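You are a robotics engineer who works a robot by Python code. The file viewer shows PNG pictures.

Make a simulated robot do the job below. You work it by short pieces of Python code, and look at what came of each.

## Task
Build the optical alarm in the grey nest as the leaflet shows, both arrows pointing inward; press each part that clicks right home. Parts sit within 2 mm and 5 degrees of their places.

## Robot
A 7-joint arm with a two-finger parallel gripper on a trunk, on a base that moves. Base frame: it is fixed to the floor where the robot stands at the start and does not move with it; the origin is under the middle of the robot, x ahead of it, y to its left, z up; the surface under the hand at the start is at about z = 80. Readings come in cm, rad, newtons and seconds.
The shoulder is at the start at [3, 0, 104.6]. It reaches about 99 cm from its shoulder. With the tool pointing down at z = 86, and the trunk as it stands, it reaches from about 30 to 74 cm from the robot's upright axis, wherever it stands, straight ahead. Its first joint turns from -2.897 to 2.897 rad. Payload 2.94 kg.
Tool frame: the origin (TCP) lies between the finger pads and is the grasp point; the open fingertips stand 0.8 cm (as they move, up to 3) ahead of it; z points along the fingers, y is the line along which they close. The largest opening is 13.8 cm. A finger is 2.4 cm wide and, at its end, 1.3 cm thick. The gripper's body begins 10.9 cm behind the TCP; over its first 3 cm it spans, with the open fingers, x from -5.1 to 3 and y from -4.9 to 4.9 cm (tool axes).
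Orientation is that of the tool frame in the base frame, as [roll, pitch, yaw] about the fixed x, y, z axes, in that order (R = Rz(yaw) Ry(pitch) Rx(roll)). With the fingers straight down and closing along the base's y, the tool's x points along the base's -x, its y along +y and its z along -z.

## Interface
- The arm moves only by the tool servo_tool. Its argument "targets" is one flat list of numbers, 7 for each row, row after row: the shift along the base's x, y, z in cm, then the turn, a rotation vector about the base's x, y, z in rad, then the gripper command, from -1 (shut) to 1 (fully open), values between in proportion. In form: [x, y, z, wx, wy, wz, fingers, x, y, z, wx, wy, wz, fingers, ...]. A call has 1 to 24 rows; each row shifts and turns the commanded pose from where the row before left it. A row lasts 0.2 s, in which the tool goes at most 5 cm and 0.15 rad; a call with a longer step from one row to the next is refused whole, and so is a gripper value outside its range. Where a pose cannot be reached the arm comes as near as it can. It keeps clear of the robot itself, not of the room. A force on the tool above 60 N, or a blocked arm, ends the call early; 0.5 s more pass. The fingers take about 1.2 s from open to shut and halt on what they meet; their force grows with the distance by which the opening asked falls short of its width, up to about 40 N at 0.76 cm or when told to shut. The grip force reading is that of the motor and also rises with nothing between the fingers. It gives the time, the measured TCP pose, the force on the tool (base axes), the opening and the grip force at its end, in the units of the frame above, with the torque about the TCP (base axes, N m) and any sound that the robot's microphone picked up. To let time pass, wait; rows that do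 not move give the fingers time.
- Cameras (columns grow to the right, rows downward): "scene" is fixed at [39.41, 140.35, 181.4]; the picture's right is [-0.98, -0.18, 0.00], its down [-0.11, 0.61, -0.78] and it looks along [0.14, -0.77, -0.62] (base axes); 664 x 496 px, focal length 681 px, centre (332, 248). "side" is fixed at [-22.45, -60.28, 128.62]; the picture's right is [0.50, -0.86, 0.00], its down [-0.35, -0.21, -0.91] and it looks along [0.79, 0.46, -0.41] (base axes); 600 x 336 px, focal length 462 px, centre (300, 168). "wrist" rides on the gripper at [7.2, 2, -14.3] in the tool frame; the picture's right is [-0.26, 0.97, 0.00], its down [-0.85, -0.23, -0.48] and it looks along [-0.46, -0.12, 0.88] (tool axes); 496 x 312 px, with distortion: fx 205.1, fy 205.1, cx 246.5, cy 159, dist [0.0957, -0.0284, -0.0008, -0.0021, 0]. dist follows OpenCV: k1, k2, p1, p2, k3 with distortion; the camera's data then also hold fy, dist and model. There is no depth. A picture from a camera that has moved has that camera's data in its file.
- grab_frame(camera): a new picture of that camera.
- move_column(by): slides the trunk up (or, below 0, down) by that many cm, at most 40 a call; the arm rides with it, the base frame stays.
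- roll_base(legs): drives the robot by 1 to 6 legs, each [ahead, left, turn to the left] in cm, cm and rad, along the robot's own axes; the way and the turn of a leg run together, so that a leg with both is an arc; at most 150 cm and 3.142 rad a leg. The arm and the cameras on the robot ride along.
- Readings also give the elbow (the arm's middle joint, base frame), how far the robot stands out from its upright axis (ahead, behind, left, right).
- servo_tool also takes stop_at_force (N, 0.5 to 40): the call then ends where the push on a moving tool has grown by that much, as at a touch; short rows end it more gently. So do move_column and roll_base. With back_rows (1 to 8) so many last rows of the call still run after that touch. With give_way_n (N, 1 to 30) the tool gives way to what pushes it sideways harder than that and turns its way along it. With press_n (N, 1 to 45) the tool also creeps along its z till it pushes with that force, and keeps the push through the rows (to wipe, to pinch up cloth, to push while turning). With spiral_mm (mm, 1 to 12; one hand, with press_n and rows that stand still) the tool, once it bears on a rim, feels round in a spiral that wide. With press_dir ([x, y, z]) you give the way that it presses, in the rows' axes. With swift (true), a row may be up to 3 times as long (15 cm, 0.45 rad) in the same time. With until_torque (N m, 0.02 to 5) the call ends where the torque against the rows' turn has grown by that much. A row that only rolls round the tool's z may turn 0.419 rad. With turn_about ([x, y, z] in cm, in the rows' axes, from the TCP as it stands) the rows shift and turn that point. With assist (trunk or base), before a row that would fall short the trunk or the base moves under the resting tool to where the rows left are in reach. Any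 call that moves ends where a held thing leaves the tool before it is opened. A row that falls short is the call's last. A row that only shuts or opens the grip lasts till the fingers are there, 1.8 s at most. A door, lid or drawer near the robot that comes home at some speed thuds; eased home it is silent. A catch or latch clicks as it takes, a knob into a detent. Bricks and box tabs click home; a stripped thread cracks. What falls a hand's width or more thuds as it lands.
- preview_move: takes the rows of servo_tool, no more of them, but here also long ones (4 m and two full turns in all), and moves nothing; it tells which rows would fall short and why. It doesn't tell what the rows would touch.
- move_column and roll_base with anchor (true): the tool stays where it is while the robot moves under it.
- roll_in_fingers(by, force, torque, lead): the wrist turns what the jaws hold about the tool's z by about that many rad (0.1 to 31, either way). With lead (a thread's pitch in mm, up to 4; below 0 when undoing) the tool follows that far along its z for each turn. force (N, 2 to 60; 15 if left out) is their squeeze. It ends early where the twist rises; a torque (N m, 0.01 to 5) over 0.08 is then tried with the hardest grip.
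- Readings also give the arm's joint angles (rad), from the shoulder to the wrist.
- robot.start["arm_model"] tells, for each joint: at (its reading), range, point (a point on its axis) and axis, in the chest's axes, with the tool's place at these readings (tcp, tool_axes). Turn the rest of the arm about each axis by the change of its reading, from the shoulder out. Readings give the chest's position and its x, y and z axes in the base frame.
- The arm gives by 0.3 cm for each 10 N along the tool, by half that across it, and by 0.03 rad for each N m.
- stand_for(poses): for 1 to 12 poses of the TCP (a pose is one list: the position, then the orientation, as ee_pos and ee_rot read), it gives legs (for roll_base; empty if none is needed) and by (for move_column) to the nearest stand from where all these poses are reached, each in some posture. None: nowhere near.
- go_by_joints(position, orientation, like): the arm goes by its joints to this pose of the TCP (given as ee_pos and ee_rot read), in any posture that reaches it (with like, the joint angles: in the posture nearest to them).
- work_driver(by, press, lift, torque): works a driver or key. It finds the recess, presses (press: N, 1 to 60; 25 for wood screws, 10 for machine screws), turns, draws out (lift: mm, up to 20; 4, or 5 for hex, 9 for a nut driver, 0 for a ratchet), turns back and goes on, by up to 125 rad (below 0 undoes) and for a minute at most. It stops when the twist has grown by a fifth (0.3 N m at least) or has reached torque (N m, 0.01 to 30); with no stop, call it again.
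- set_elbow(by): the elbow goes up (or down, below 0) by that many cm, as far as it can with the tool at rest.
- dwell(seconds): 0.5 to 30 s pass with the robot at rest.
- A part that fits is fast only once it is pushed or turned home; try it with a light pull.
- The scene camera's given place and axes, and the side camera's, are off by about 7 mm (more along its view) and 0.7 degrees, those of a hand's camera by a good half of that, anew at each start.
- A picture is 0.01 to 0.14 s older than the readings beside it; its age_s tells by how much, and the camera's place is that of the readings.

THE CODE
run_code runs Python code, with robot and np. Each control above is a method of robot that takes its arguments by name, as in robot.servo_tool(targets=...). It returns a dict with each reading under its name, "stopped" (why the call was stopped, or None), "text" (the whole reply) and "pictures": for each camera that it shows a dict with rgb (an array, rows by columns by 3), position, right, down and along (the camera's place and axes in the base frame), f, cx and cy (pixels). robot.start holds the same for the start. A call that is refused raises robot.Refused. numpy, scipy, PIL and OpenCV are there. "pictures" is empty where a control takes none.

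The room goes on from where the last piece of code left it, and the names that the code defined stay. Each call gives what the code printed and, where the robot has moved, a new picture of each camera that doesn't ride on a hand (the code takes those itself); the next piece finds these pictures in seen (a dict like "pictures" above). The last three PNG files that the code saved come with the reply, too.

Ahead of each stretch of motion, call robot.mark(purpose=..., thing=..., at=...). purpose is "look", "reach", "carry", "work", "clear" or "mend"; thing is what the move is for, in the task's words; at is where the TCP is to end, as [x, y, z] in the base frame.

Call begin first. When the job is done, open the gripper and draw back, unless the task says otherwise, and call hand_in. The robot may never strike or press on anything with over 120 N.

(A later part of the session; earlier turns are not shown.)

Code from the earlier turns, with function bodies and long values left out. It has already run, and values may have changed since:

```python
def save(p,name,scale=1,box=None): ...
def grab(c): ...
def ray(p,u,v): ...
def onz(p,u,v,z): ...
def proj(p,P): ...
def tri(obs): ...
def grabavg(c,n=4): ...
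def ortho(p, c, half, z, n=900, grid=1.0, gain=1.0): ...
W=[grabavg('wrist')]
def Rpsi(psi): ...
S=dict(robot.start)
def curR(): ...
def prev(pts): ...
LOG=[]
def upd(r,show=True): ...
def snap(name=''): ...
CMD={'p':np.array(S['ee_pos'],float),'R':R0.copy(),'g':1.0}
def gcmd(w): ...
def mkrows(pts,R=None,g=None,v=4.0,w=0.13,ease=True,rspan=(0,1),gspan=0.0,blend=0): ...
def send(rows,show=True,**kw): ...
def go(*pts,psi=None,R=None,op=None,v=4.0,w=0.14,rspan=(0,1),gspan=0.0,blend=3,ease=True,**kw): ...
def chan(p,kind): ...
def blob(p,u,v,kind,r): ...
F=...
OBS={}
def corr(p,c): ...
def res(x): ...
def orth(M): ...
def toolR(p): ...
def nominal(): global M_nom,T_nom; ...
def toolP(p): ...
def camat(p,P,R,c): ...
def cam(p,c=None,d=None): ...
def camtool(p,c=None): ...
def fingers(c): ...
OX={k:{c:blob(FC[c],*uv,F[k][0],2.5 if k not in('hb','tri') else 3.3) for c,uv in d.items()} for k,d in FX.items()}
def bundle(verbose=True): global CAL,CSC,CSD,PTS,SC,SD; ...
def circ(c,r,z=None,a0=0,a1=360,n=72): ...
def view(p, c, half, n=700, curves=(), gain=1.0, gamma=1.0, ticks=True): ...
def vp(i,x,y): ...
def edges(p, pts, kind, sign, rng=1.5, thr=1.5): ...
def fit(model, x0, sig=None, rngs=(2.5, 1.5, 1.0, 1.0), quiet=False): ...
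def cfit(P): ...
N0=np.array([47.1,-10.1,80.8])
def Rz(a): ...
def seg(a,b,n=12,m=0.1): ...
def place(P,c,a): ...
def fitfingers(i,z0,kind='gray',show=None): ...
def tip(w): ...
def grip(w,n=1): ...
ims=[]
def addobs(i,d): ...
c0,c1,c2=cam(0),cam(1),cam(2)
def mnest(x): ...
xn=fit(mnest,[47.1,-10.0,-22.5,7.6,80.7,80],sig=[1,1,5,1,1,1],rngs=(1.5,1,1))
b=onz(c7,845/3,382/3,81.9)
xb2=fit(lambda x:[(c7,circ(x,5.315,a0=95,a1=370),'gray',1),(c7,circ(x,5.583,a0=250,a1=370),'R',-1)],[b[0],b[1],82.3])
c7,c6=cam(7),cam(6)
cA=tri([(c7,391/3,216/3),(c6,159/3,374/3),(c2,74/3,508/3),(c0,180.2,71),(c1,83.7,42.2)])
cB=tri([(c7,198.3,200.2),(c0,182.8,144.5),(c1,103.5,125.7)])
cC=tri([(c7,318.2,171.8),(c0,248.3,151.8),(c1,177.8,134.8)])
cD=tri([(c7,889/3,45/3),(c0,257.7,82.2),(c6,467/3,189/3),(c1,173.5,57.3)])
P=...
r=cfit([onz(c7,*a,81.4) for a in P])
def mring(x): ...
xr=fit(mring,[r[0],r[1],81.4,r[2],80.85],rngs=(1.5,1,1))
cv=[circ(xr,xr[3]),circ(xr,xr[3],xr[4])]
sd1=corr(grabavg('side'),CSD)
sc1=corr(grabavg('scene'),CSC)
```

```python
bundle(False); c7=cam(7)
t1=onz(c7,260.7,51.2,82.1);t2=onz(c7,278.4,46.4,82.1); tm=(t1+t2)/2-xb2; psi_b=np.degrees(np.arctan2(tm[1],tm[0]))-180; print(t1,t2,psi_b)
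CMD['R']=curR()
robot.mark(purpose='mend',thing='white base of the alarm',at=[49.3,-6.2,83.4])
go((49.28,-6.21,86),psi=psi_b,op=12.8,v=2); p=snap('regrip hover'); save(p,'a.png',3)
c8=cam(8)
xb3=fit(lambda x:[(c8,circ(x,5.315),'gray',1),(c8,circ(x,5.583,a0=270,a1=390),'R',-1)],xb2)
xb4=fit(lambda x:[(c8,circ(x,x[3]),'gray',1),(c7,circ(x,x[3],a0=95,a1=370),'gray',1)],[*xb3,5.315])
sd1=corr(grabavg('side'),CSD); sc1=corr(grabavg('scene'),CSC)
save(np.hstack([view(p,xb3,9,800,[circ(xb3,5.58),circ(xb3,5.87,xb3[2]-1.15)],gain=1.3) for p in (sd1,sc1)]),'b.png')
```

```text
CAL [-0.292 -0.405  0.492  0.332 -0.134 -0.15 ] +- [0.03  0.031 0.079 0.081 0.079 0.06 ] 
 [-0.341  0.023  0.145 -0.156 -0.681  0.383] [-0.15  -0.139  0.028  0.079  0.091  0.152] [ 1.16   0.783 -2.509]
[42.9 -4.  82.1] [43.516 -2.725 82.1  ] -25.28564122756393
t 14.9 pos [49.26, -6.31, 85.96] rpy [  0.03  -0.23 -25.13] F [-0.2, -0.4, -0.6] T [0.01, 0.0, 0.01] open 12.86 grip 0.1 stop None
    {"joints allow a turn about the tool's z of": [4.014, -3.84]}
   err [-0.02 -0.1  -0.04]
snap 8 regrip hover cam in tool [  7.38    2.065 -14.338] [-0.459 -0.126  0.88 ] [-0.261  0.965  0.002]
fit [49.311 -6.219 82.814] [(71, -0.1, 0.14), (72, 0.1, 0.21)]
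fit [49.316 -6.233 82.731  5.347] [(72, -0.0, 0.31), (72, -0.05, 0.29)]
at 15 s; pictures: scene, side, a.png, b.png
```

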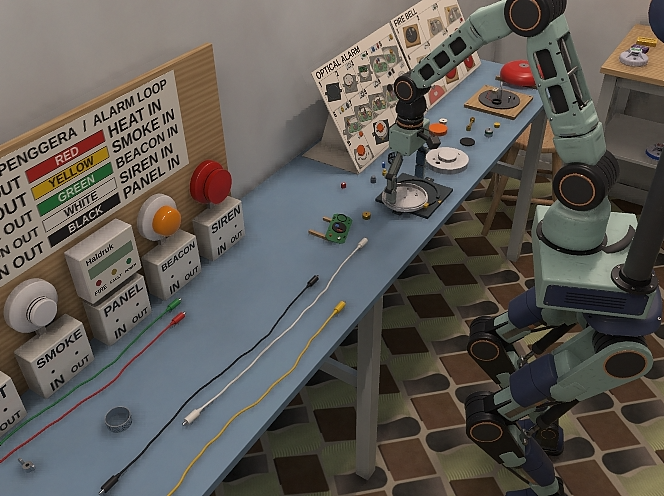

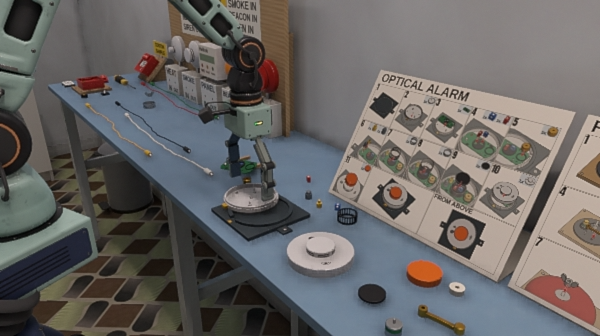

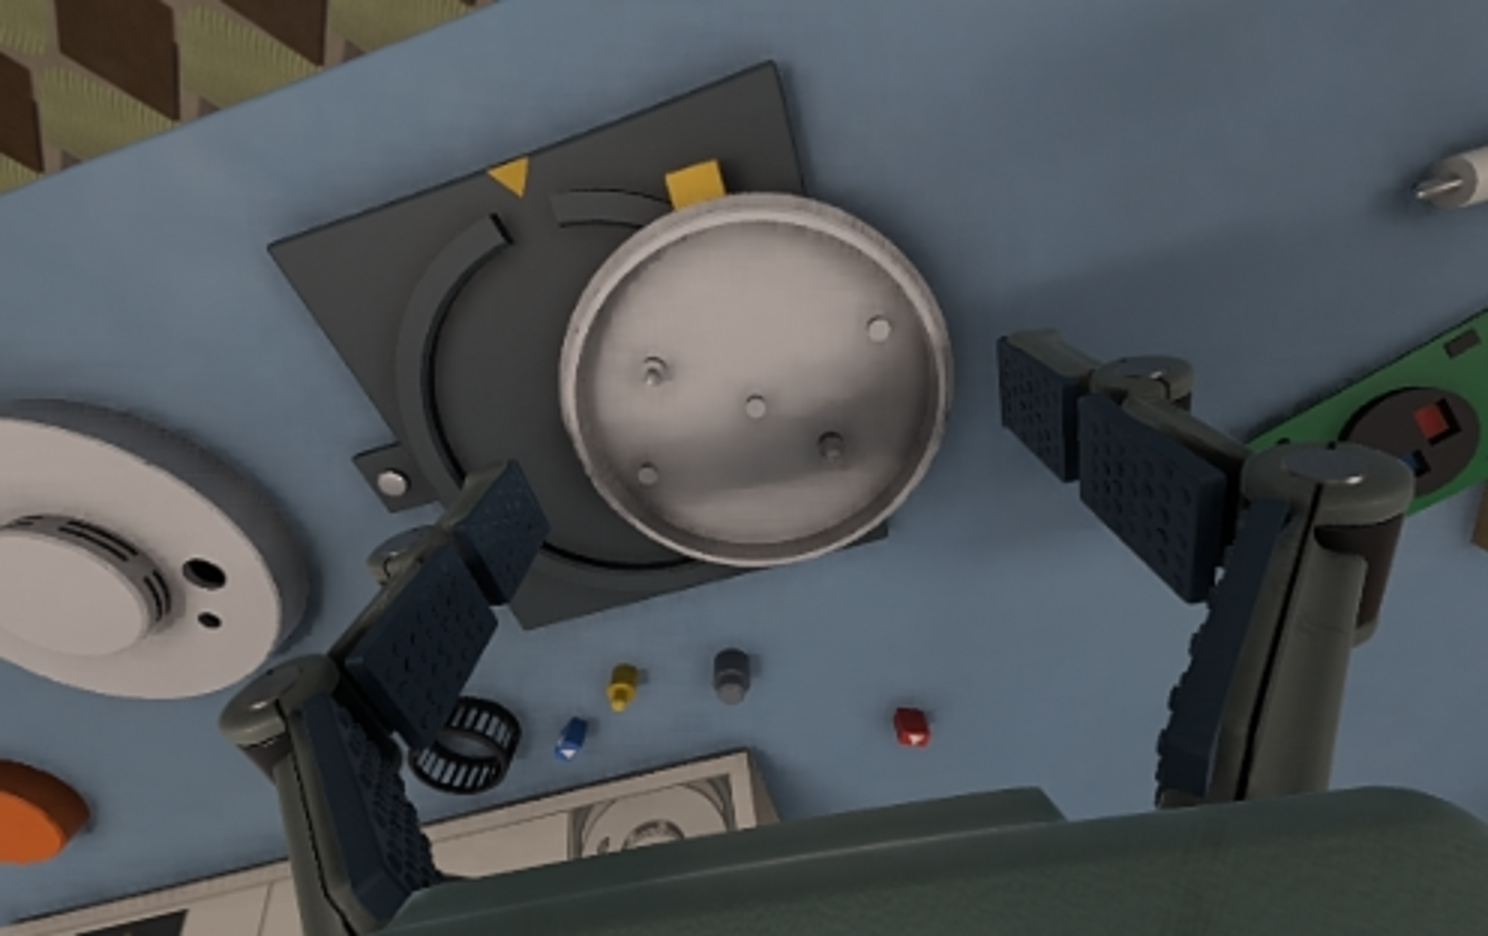

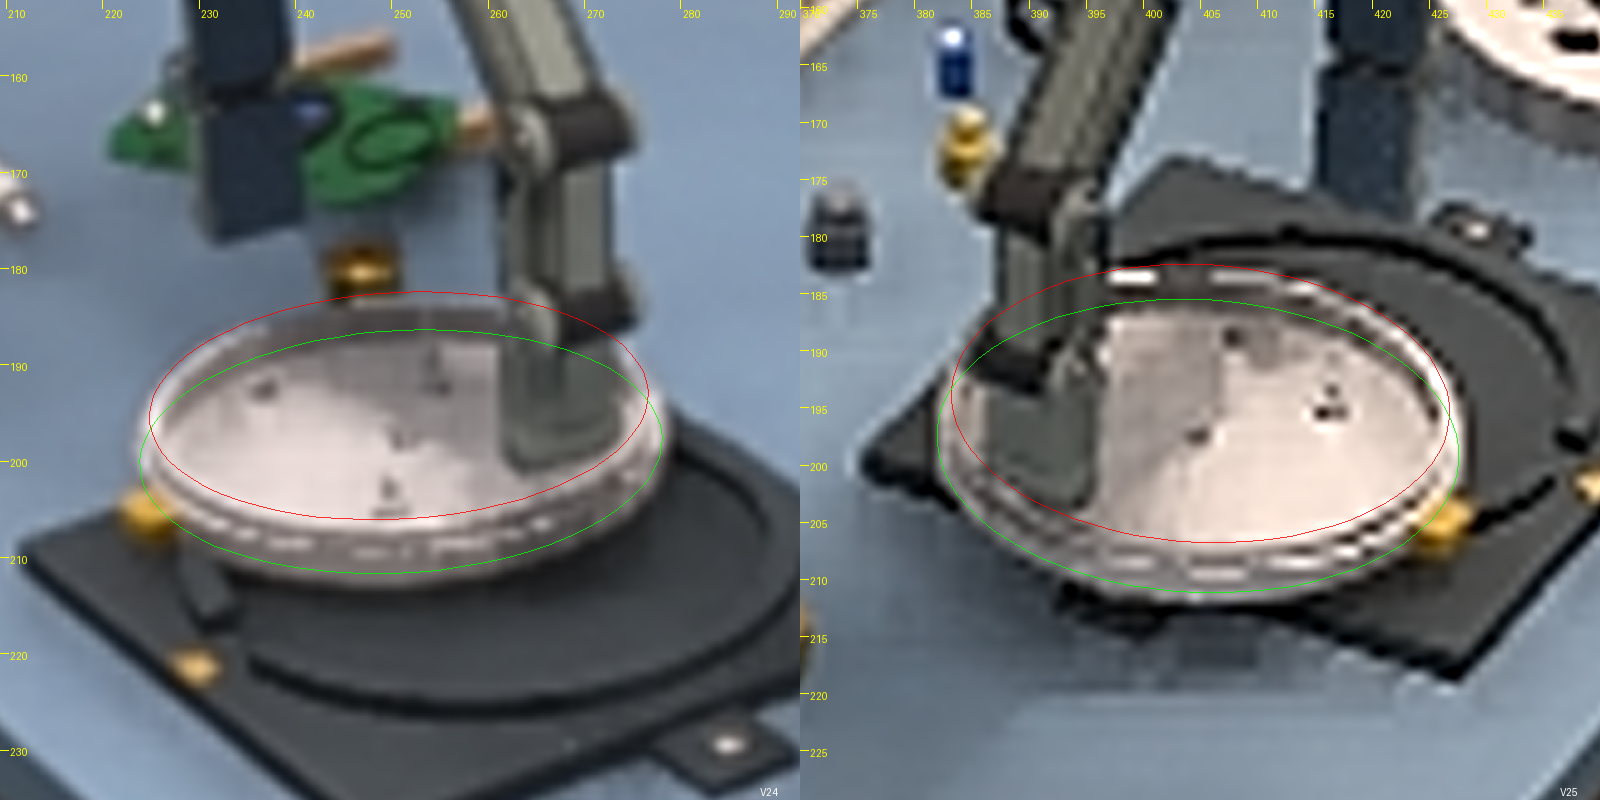

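```python
go((49.32,-6.15,83.4),v=1.5); grip(11.0)
robot.mark(purpose='carry',thing='white base of the alarm',at=[47.1,-10.15,83.0])
go((49.32,-6.15,84.2),(47.12,-10.13,84.2),(47.12,-10.13,83.8),psi=-22.5,v=1.5,blend=.5,rspan=(.15,.9)); p=snap('base at nest'); save(p,'a.png',3)
c9=cam(9)
xb5=fit(lambda x:[(c9,circ(x,5.315),'gray',1),(c9,circ(x,5.583,a0=270,a1=390),'R',-1)],[47.1,-10.15,83.2]); print(c9['P'])
save(view(c9,N0,9.5,1300,[circ(xr,xr[3])],gain=1.3,gamma=.7),'b.png')
```

```text
t 15.7 pos [49.17, -6.32, 83.31] rpy [  0.15  -0.11 -25.13] F [-0.9, -0.9, 0.3] T [-0.02, -0.03, -0.04] open 12.86 grip 0.1 stop None
    {"joints allow a turn about the tool's z of": [4.014, -3.84]}
   err [-0.15 -0.17 -0.09]
t 16.9 pos [49.21, -6.32, 83.35] rpy [  0.15  -0.23 -25.13] F [0.5, 0.6, 0.1] T [0.03, 0.0, 0.03] open 11.79 grip 31.4 stop None
    {'mean force': [-0.13, 0.17, 0.42], "joints allow a turn about the tool's z of": [4.014, -3.84]}
t 18.3 pos [47.0, -10.17, 83.81] rpy [ -0.03   0.23 -22.78] F [-0.9, 0.0, -0.4] T [-0.01, 0.01, -0.01] open 11.79 grip 31.7 stop None
    {"joints allow a turn about the tool's z of": [4.189, -3.665]}
   err [-0.12 -0.04  0.01]
snap 9 base at nest cam in tool [  7.1     2.143 -14.353] [-0.461 -0.126  0.878] [-0.264  0.965 -0.   ]
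fit [ 47.132 -10.173  83.201] [(67, -0.19, 0.25), (72, 0.1, 0.21)]
[ 47.115 -10.137  83.805]
at 18 s; pictures: scene, side, a.png, b.png
```

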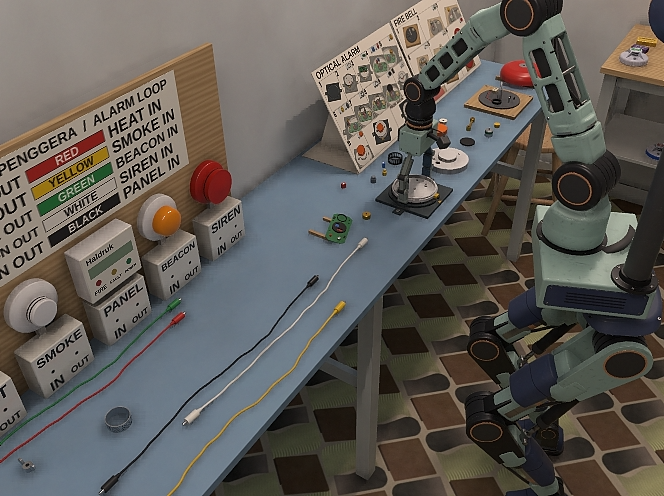

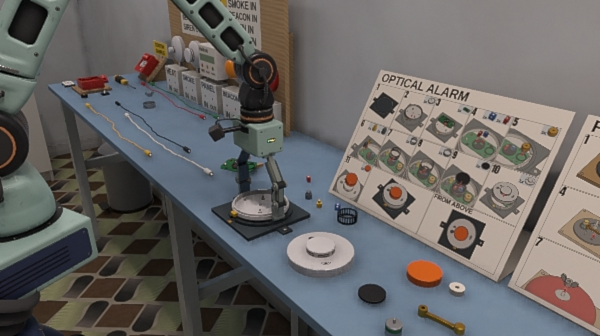

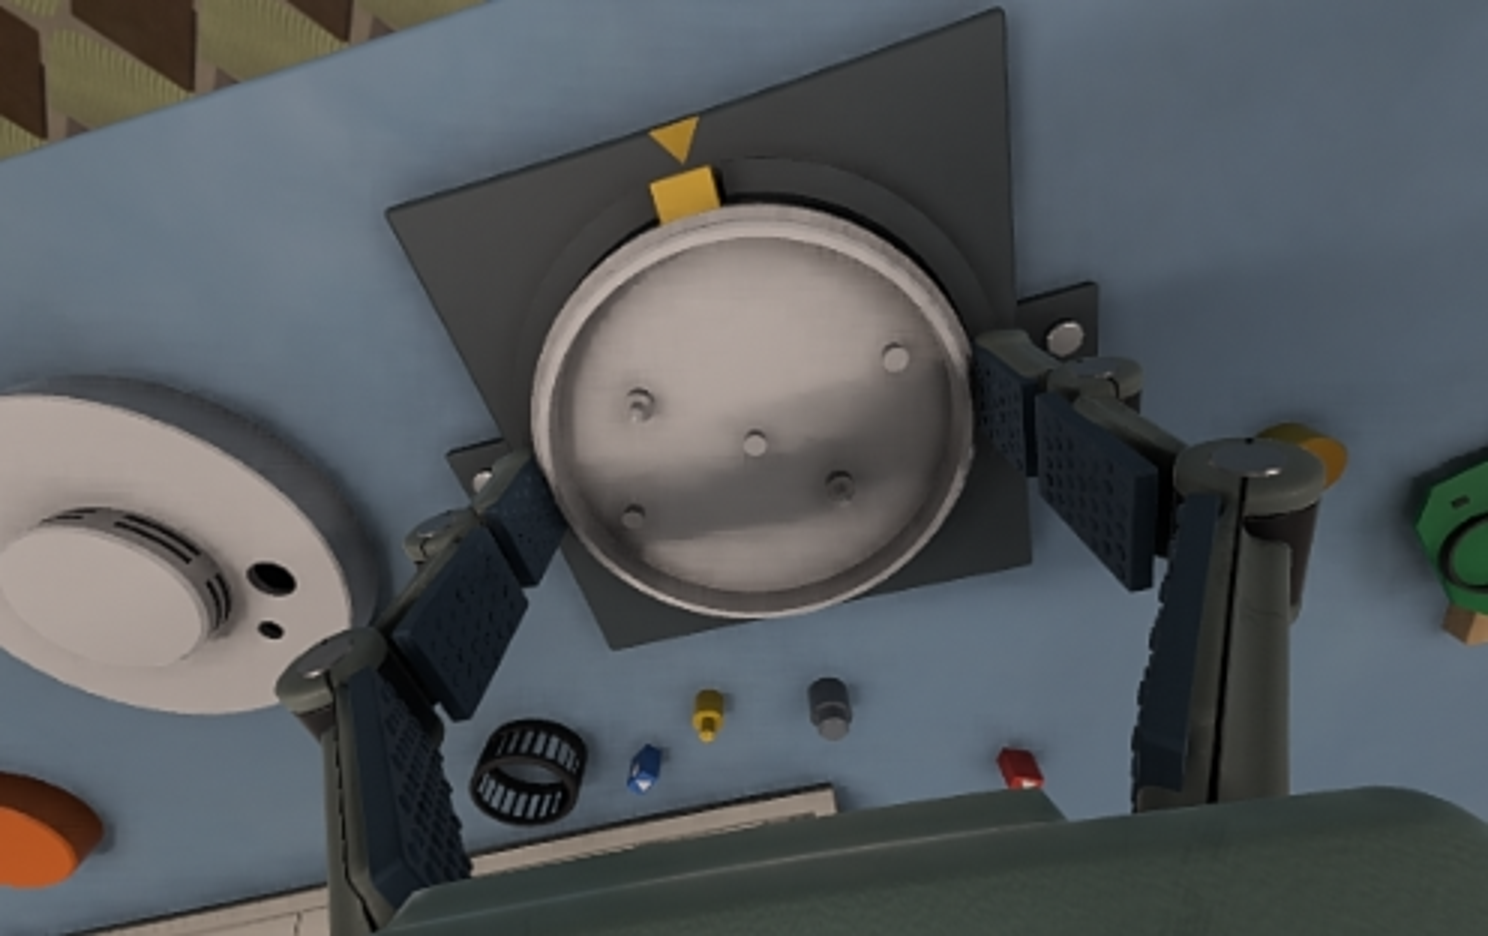

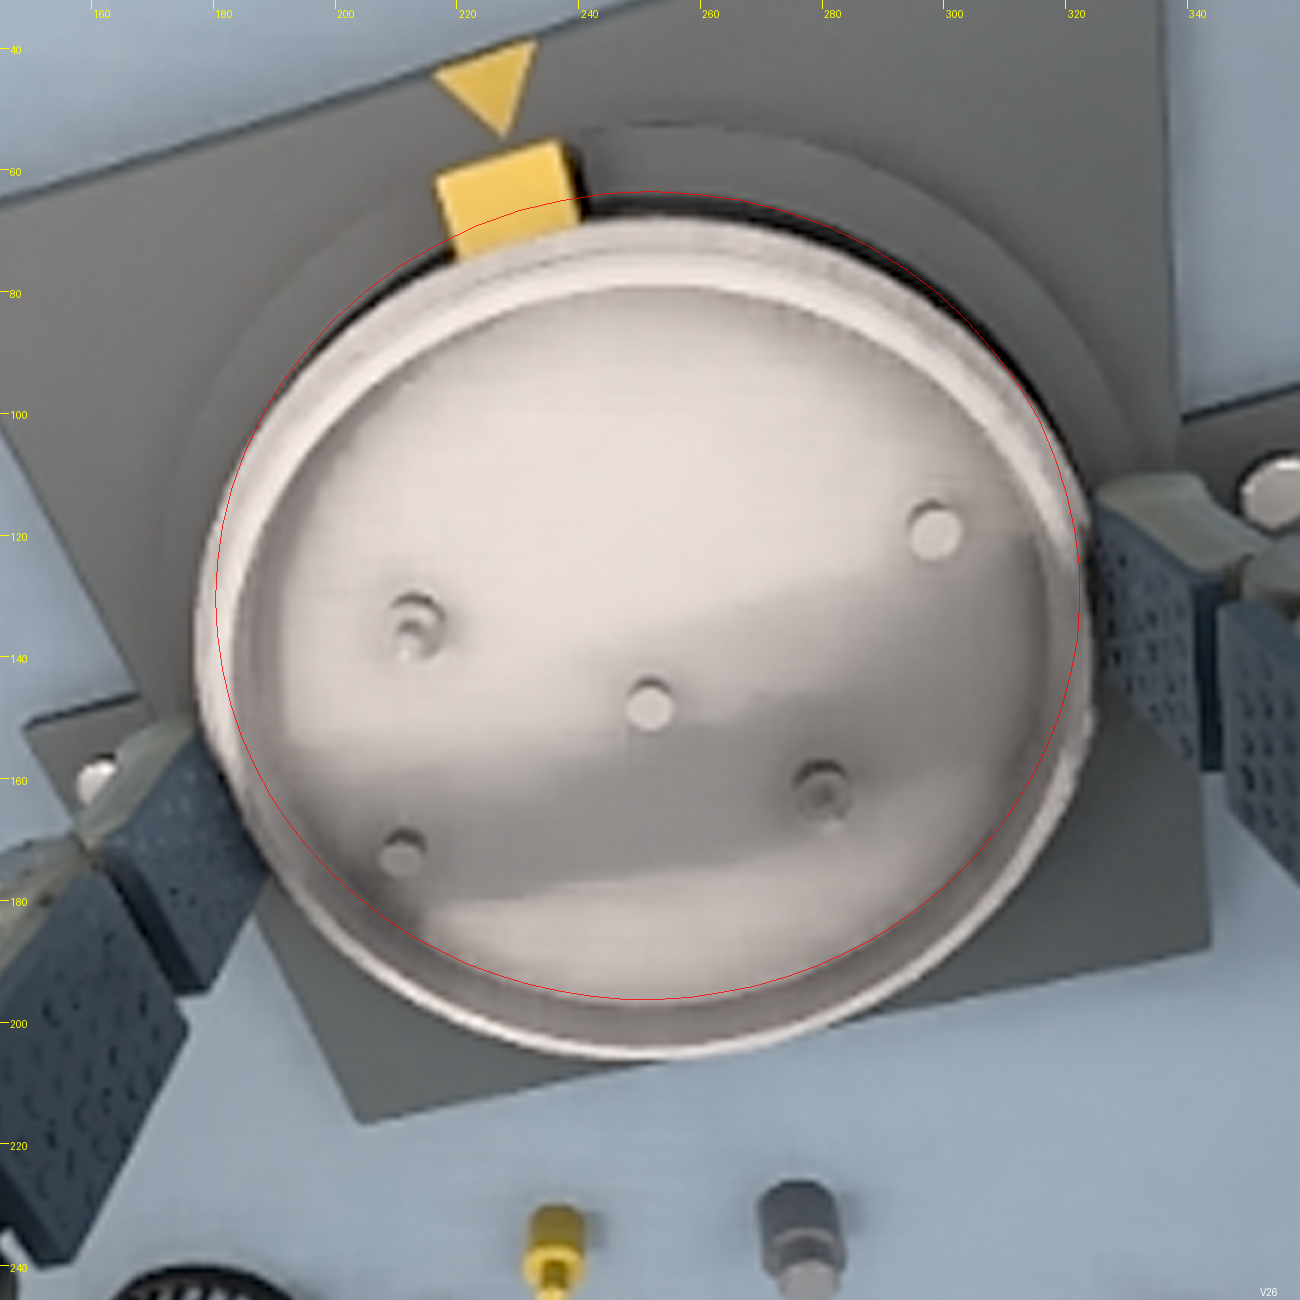

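```python
def toolP(p):
    R=toolR(p); return 0.88*np.array(p['S']['ee_pos'])+0.12*(p['position']-R@T_nom)
addobs(8,{'scrR':(392,483,8),'tri':(511,175,10),'hb':(204,574,11),'hs':(209,620,6.5),'chipA':(1462,343,9)})
addobs(9,{'scrL':(1065,336,9),'tri':(677,137,12),'hb':(271,578,12),'hs':(271,630,7)})
bundle()
c9=cam(9)
def msq(p,l,zt):
    def m(x):
        h=x[3]; cs=[(h,-h),(h,h),(-h,h),(-h,-h)]; out=[]
        for k,t0,t1 in l:
            A=np.array((*cs[k],zt));B=np.array((*cs[(k+1)%4],zt)); out.append((p,place(seg(A+(B-A)*t0,A+(B-A)*t1,16,0),x[:2],x[2]),'blue',0))
        return out
    return m
xs=fit(msq(c9,[(0,.03,.25),(0,.65,.97),(1,.03,.2),(1,.65,.97),(2,.03,.42),(2,.58,.97),(3,.03,.38),(3,.75,.97)],80.8),[47.1,-10.15,-22.5,7.4],sig=[1,1,5,1])
xb5=fit(lambda x:[(c9,circ(x,5.34),'gray',1),(c9,circ(x,5.61,a0=270,a1=390),'R',-1)],[47.1,-10.15,83.2]); print(c9['P'])
def tonest(P,c=None,a=None): c=xs if c is None else c; return (np.array(P)-[c[0],c[1],0])@Rz(c[2])
print(tonest(xb5),tonest([onz(c9,216.4,61.3,82.7),onz(c9,236.7,55,82.7),onz(c9,239.8,53.5,81.4),onz(c9,242,64,81.4),onz(c9,227.6,55.2,80.85)]))
c7=cam(7);c8=cam(8)
print(tonest([onz(c7,202.6,63.3,81.4),onz(c7,207,73,81.4),onz(c7,222.3,57,81.4),onz(c7,224,66.5,81.4)]))
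```

```text
CAL [-0.289 -0.388  0.5    0.38  -0.165 -0.149] +- [0.029 0.027 0.078 0.067 0.074 0.052] 
 [-0.405  0.089  0.133 -0.123 -0.656  0.319] [-0.153 -0.258  0.11   0.035  0.092  0.128] [ 1.16   0.781 -2.508]
0 [ 0.03  -0.011  0.011 -0.036 -0.016  0.019]
1 [-0.02  -0.014  0.012 -0.041  0.024 -0.002]
2 [-0.005 -0.01  -0.045  0.06  -0.034 -0.036]
3 [ 0.01  -0.003  0.026 -0.037  0.03  -0.006]
4 [-0.006  0.008 -0.009  0.008 -0.005 -0.004]
6 [ 0.01   0.     0.046 -0.015 -0.004 -0.048]
7 [-0.005  0.026  0.006 -0.007  0.009  0.077]
8 [-0.042  0.023 -0.     0.055 -0.011 -0.006]
9 [ 0.022 -0.018 -0.076  0.007 -0.004  0.013]
scrR [ 43.813 -18.194  80.596] [[0.1, 0.3], [-0.1, 0.1], [0.2, -0.5], [0.2, -0.6], [-0.1, 0.0], [-0.3, 0.1]] []
scrL [50.414 -2.027 80.57 ] [[0.5, 0.1], [0.4, 0.1], [-0.1, -0.1], [-0.7, 0.1], [-0.2, 0.1]] [[-0.4, -0.0]]
tri [40.318 -7.327 80.883] [[-0.0, 0.1], [-0.0, -0.0], [0.1, 0.0], [0.0, 0.1], [0.1, 0.2], [-0.1, -0.1], [0.0, -0.1]] [[-0.0, 0.0], [-0.0, -0.1]]
buz [58.138  1.439 81.072] [[-0.0, -0.0], [0.0, -0.0], [0.0, 0.2], [0.1, 0.0], [0.0, -0.1]] [[0.1, 0.2]]
sw [63.201 12.16  80.881] [[-0.1, -0.1], [0.0, -0.1], [0.1, -0.1], [0.0, 0.0], [0.0, 0.1], [0.0, -0.0]] [[0.1, -0.1], [0.0, 0.0]]
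led [65.351 11.828 81.235] [[-0.0, -0.0], [-0.0, -0.0], [-0.0, 0.0], [-0.0, -0.1], [-0.1, -0.0], [0.0, 0.2]] [[0.0, -0.1]]
out [87.45  16.764 84.698] [[-0.0, 0.0], [0.1, 0.1], [-0.0, -0.0]] []
hb [ 41.961 -25.322  81.562] [[-0.2, -0.0], [-0.2, -0.0], [0.1, -0.2], [-0.2, 0.1], [-0.0, 0.0], [0.3, -0.2], [0.1, -0.0]] [[0.1, -0.1]]
hs [ 43.182 -27.164  81.536] [[-0.0, -0.0], [0.1, -0.0], [-0.3, 0.1], [-0.1, 0.0], [0.0, -0.0], [0.0, 0.0], [0.1, 0.1]] [[0.1, 0.0]]
chipA [62.136 10.875 80.237] [[0.0, -0.1], [-0.2, -0.1], [-0.1, 0.0], [0.1, 0.0], [-0.0, -0.1], [0.0, -0.0], [0.0, 0.1]] []
holeA [65.95  10.206 81.195] [[-0.0, 0.1], [0.0, -0.1], [-0.0, 0.0]] []
holeB [61.949  5.694 80.701] [[-0.1, -0.0], [-0.1, 0.1], [0.2, 0.1], [0.0, -0.0], [0.1, -0.2]] []
fit [ 47.139 -10.134 -22.318   7.435] [(16, -0.01, 0.16), (16, -0.0, 0.09), (16, 0.11, 0.21), (16, -0.02, 0.29), (16, 0.03, 0.17), (16, -0.0, 0.24)]
fit [ 47.107 -10.23   83.06 ] [(67, -0.19, 0.25), (72, 0.1, 0.21)]
[ 47.057 -10.178  83.732]
[ 0.007 -0.102 83.06 ] [[-6.709 -0.676 82.7  ]
 [-6.703  0.696 82.7  ]
 [-6.703  0.854 81.4  ]
 [-6.05   0.82  81.4  ]
 [-6.821 -0.044 80.85 ]]
[[-6.713 -0.867 81.4  ]
 [-5.923 -0.794 81.4  ]
 [-6.703  0.898 81.4  ]
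 [-5.999  0.794 81.4  ]]
at 18 s; pictures: none, as the robot has not moved
```

```python
def touch(p,f=3,step=0.15,**kw):
    return go(p,v=step,ease=False,stop_at_force=f,**kw)
r=touch(CMD['p']+[0.03,0.07,-1.2],3,0.15); print(r['text'])
p=snap('base down'); save(p,'a.png',3)
```

```text
t 19.6 pos [47.17, -10.18, 83.48] rpy [ -0.03   0.23 -22.78] F [0.1, 0.4, -0.5] T [-0.01, -0.02, -0.05] open 11.79 grip 31.5 stop stopped in row 4: the force on the tool changed by as much as was asked; the commanded pose now lies on the row's line, as far along as the tool got
    {"joints allow a turn about the tool's z of": [4.189, -3.665], 'stopped in row 4': "the force on the tool changed by as much as was asked; the commanded pose now lies on the row's line, as far along as the tool got"}
STOPPED stopped in row 4: the force on the tool changed by as much as was asked; the commanded pose now lies on the row's line, as far along as the tool got
clock: 19.6
ee_pos: [47.17, -10.18, 83.48]
ee_rot: [-3.141, -0.004, 2.744]
ft_force: [0.1, 0.4, -0.5]
wrist_torque: [-0.01, -0.02, -0.05]
opening: 11.79
grip_force: 31.5
joint angles: [0.545, 0.45, -0.052, 2.007, 0.035, 0.686, -0.22]
elbow: [27.07, 4.33, 135.66]
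joints allow a turn about the tool's z of: [4.189, -3.665]
trunk travel left (down, up): [-26.7, 18.7]
robot x, y, heading: [8.11, 14.2, -0.0]
stands out: [44.6, 28.3, 28.3, 31.9]
chest position: [8.0, 13.88, 104.68]
chest axes: [[1.0, 0.0, 0.0], [0.0, 1.0, 0.0], [0.0, 0.0, 1.0]]
stopped in row 4: the force on the tool changed by as much as was asked; the commanded pose now lies on the row's line, as far along as the tool got
snap 10 base down cam in tool [  7.325   1.983 -14.262] [-0.46  -0.125  0.879] [-0.263  0.965 -0.001]
at 20 s; pictures: scene, side, a.png
```

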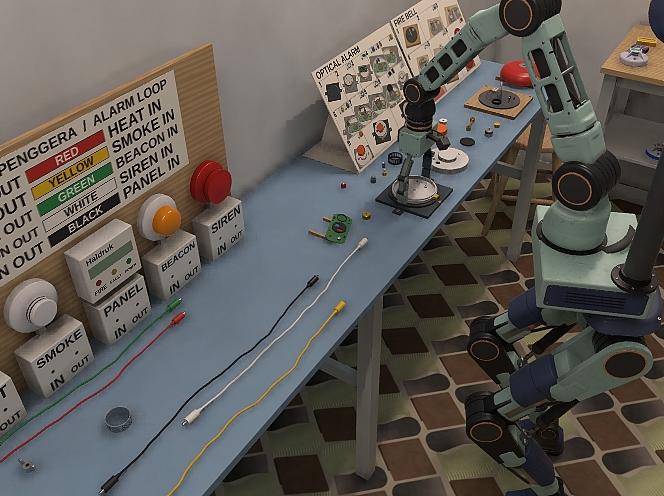

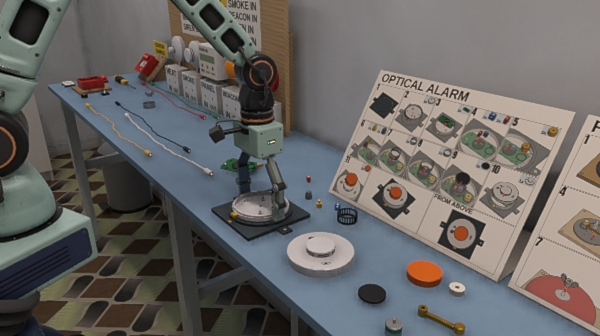

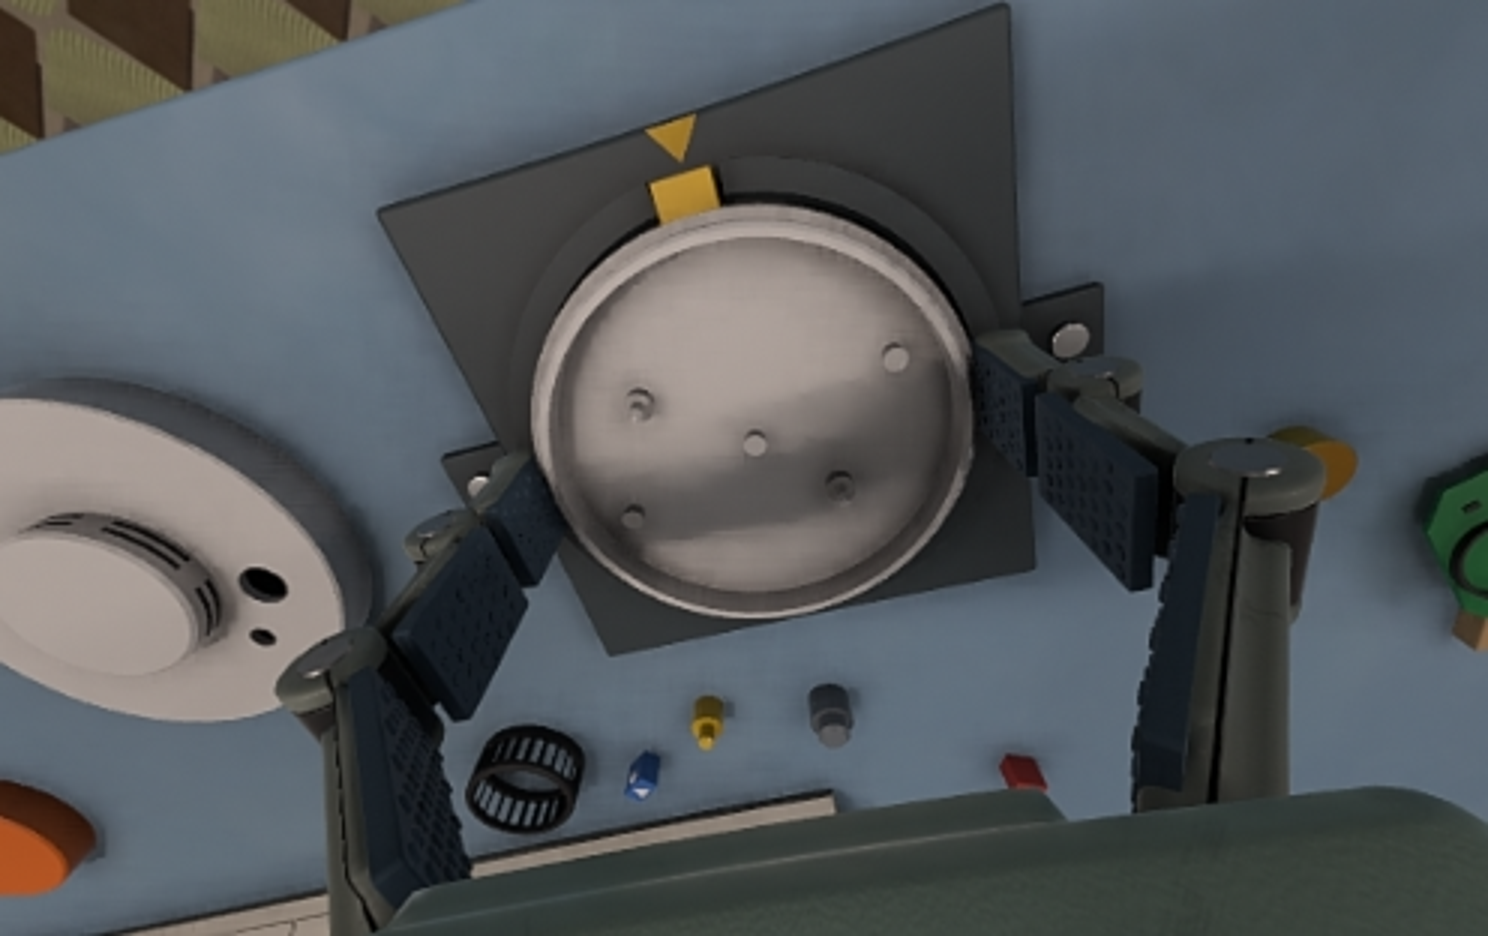

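```python
c10=cam(10)
L=[(0,.03,.25),(0,.65,.97),(1,.03,.2),(1,.65,.97),(2,.03,.42),(2,.58,.97),(3,.03,.38),(3,.75,.97)]
xs=fit(msq(c10,L,80.8),[47.1,-10.15,-22.5,7.4],sig=[1,1,5,1])
xb5=fit(lambda x:[(c10,circ(x,5.34),'gray',1),(c10,circ(x,5.61,a0=270,a1=390),'R',-1)],[47.1,-10.15,82.8]); print(c10['P'],tonest(xb5))
for a0 in (95,115,132,170,190):
    m=lambda x:[(c10,circ(xs,x[0],81.4,a0,a0+14,12),'gray',0)]
    x1=fit(lambda x:[(c10,circ(xs,x[0],81.4,a0,a0+14,12),'gray',1)],[6.0],rngs=(1.5,1),quiet=True)
    x2=fit(lambda x:[(c10,circ(xs,x[0],82.2,a0,a0+14,12),'gray',-1)],[5.9],rngs=(1.5,1),quiet=True)
    print(a0+7,x1,x2)
save(view(c10,N0,11,1500,[e for _,e,_,_ in msq(c10,L,80.8)(xs)],gain=1.3,gamma=.7),'b.png')
```

```text
fit [ 47.24  -10.153 -22.374   7.466] [(16, -0.01, 0.13), (16, 0.09, 0.18), (16, 0.04, 0.21), (16, -0.05, 0.24), (16, -0.0, 0.16), (16, 0.01, 0.14)]
fit [ 47.221 -10.23   82.798] [(68, -0.14, 0.27), (72, 0.15, 0.21)]
[ 47.172 -10.177  83.468] [ 0.012 -0.078 82.798]
102 [6.095] [5.856]
122 [6.085] [5.867]
139 [6.079] [5.88]
177 [6.074] [5.92]
197 [5.933] [5.953]
at 20 s; pictures: b.png
```

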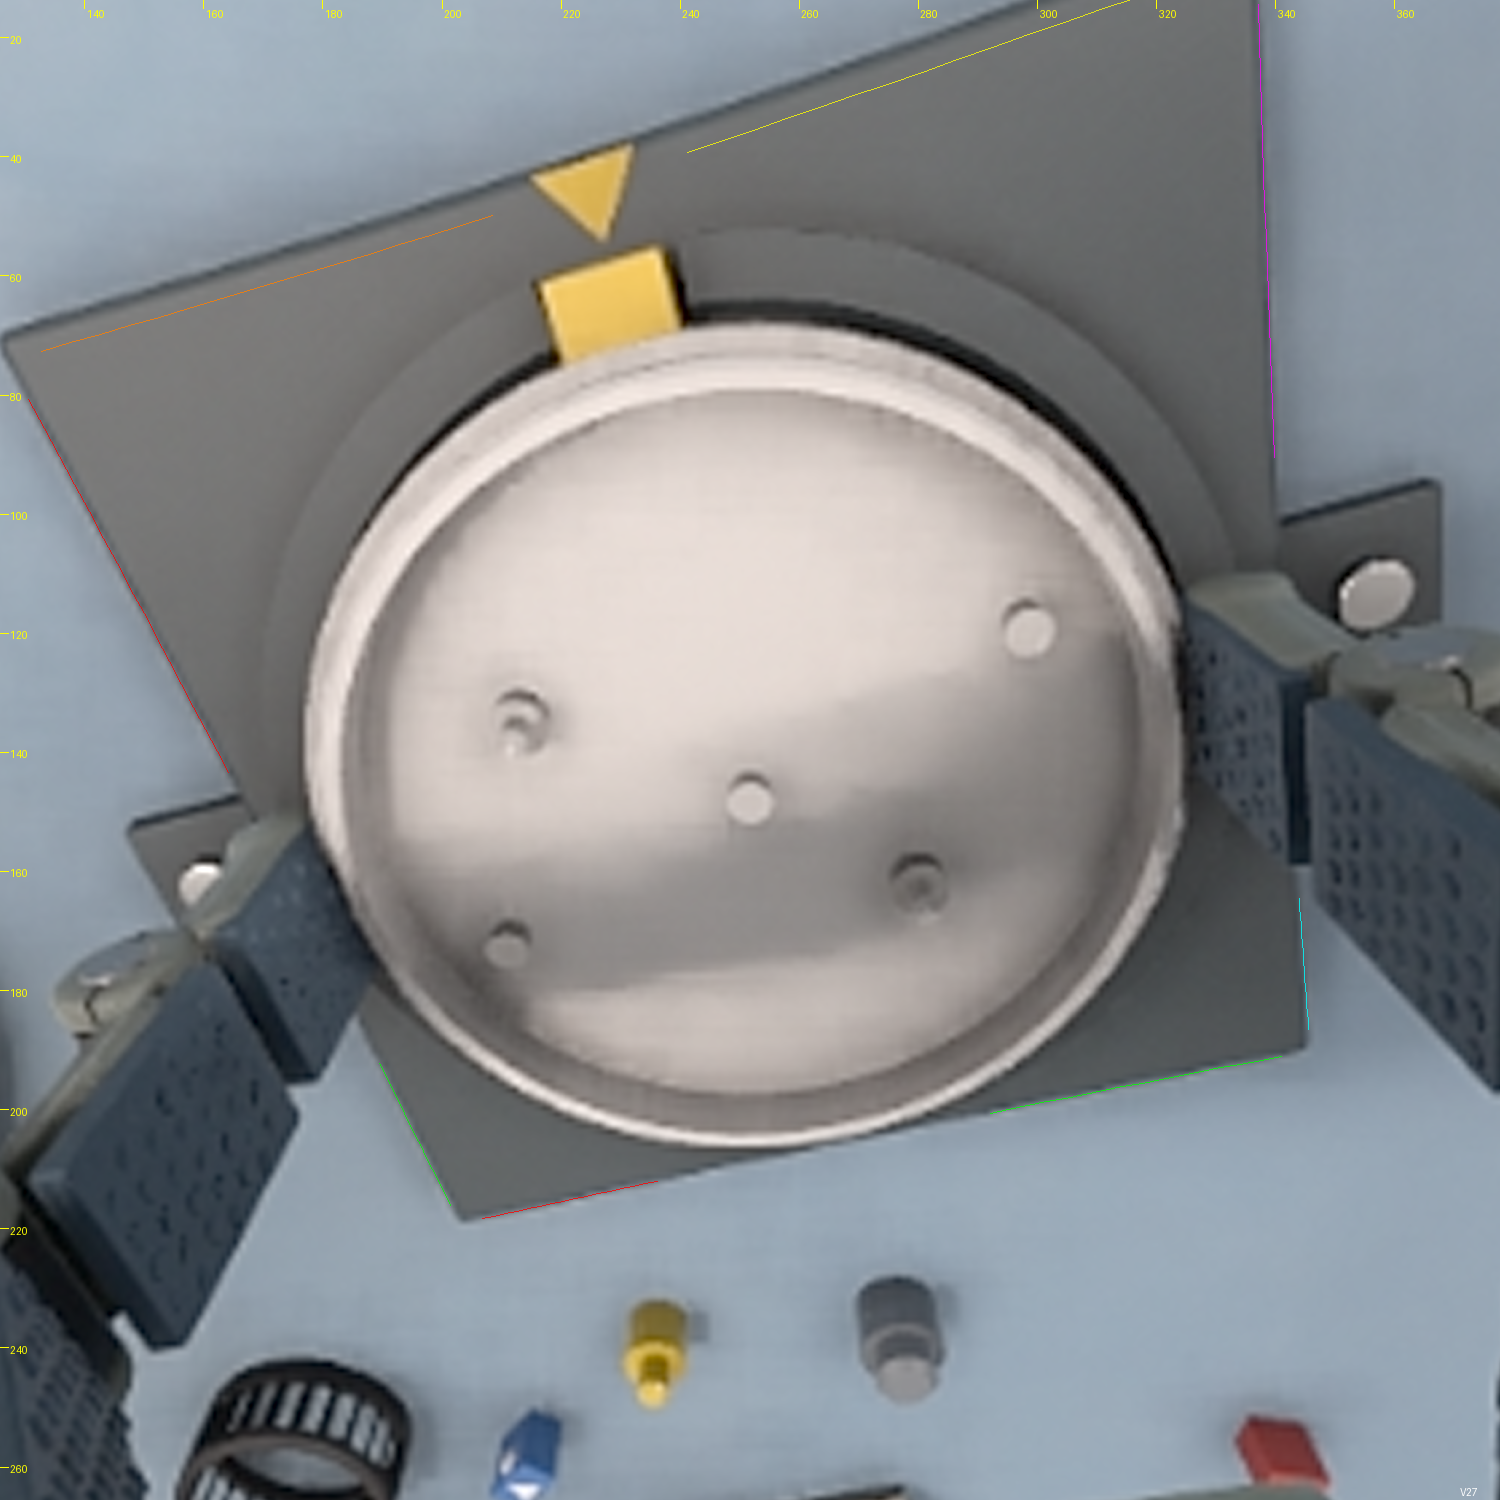

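```python
NA=-22.37
def nv(x,y,z=0): return Rz(NA)@np.array([x,y,z],float)
go(CMD['p']+nv(-0.11,0.09,0.05)); p=snap('base shifted'); c=cam(len(W)-1)
xs=fit(msq(c,L,80.8),xs,sig=[1,1,5,1],quiet=True)
xb5=fit(lambda x:[(c,circ(x,5.34),'gray',1),(c,circ(x,5.61,a0=270,a1=390),'R',-1)],[47.1,-10.15,82.8],quiet=True); print(xs,tonest(xb5))
save(view(c,N0,9,1000,gain=1.3,gamma=.7),'b.png')
```

```text
t 20.2 pos [47.01, -9.97, 83.31] rpy [ -0.03   0.06 -22.32] F [-0.2, 0.8, -0.2] T [-0.02, -0.01, 0.01] open 11.79 grip 31.9 stop None
    {"joints allow a turn about the tool's z of": [4.189, -3.665]}
   err [-0.093  0.085 -0.22 ]
snap 11 base shifted cam in tool [  7.2     2.09  -14.534] [-0.458 -0.124  0.88 ] [-0.262  0.965 -0.   ]
[ 47.205 -10.103 -22.4     7.409] [-0.147  0.036 82.674]
at 20 s; pictures: scene, side, b.png
```

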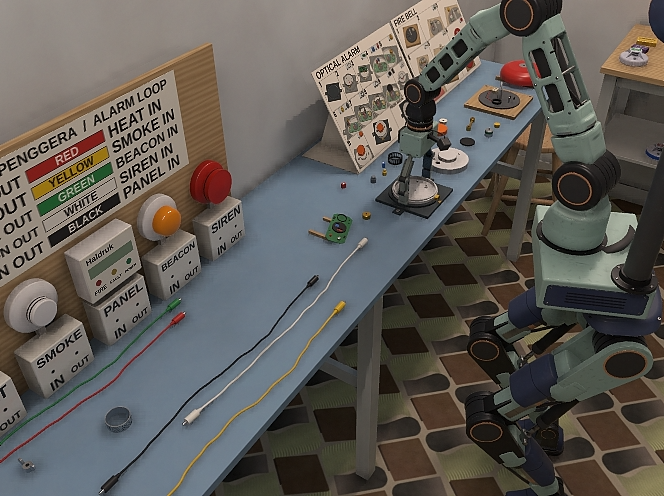

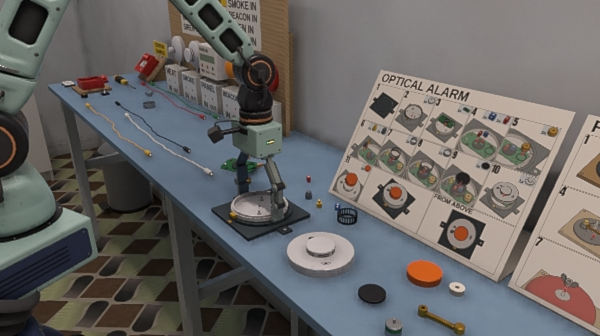

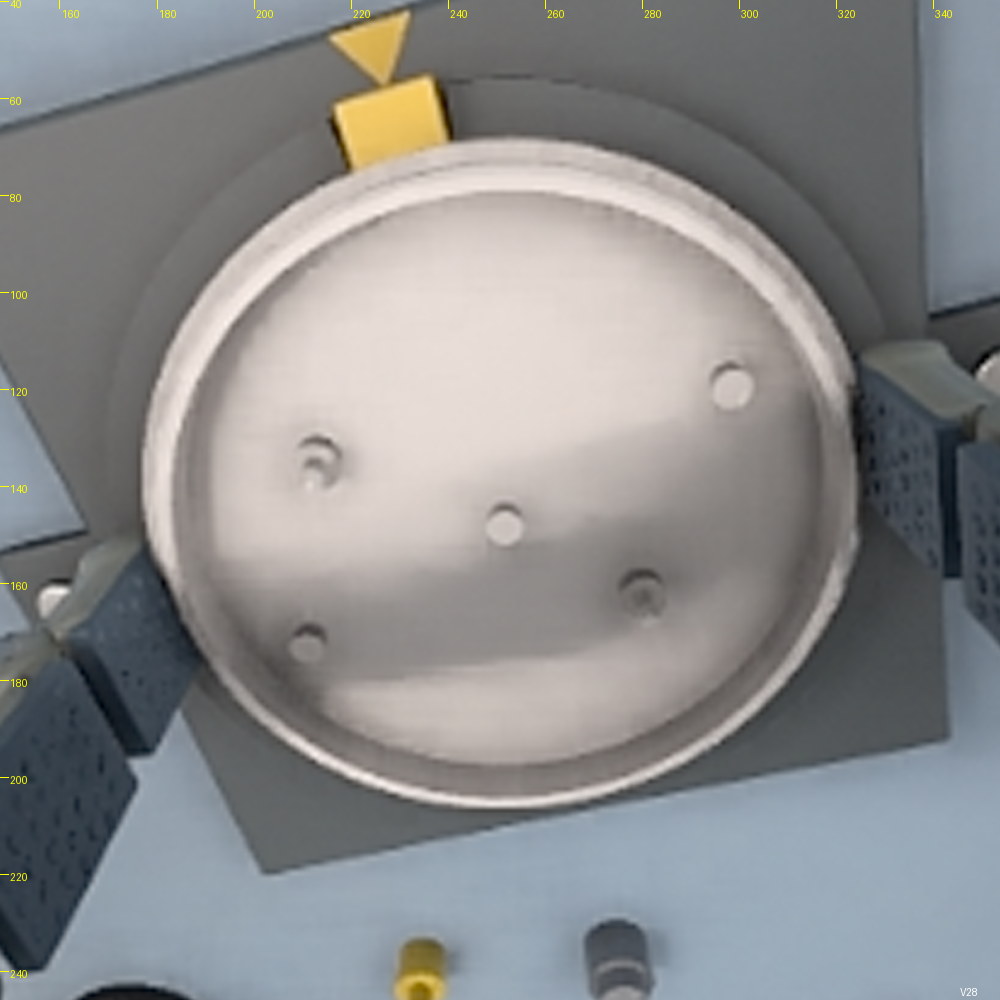

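```python
CMD['p']=np.array(S['ee_pos'])
r=touch(CMD['p']+nv(0.04,-0.02,-0.7),4,0.1)
p=snap('base down 2'); c=cam(len(W)-1)
xs=fit(msq(c,L,80.8),xs,sig=[1,1,5,1],quiet=True)
xb5=fit(lambda x:[(c,circ(x,5.34),'gray',1),(c,circ(x,5.61,a0=270,a1=390),'R',-1)],[47.1,-10.15,82.5],quiet=True); print(xs,tonest(xb5))
sd1=corr(grabavg('side'),CSD)
save(np.hstack([view(c,N0,9,800,gain=1.3,gamma=.7),view(sd1,N0,9,800,gain=1.3,gamma=.7)]),'b.png')
```

```text
t 21.6 pos [47.01, -9.98, 83.31] rpy [ -0.03   0.17 -22.32] F [-0.8, 0.4, 0.4] T [0.01, -0.04, 0.01] open 11.79 grip 31.1 stop stopped in row 4: the force on the tool changed by as much as was asked; the commanded pose now lies on the row's line, as far along as the tool got
    {"joints allow a turn about the tool's z of": [4.189, -3.665], 'stopped in row 4': "the force on the tool changed by as much as was asked; the commanded pose now lies on the row's line, as far along as the tool got"}
STOPPED stopped in row 4: the force on the tool changed by as much as was asked; the commanded pose now lies on the row's line, as far along as the tool got
snap 12 base down 2 cam in tool [  7.22    2.093 -14.52 ] [-0.459 -0.124  0.88 ] [-0.262  0.965 -0.   ]
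[ 47.187 -10.1   -22.408   7.409] [-0.129  0.031 82.662]
at 22 s; pictures: scene, side, b.png
```

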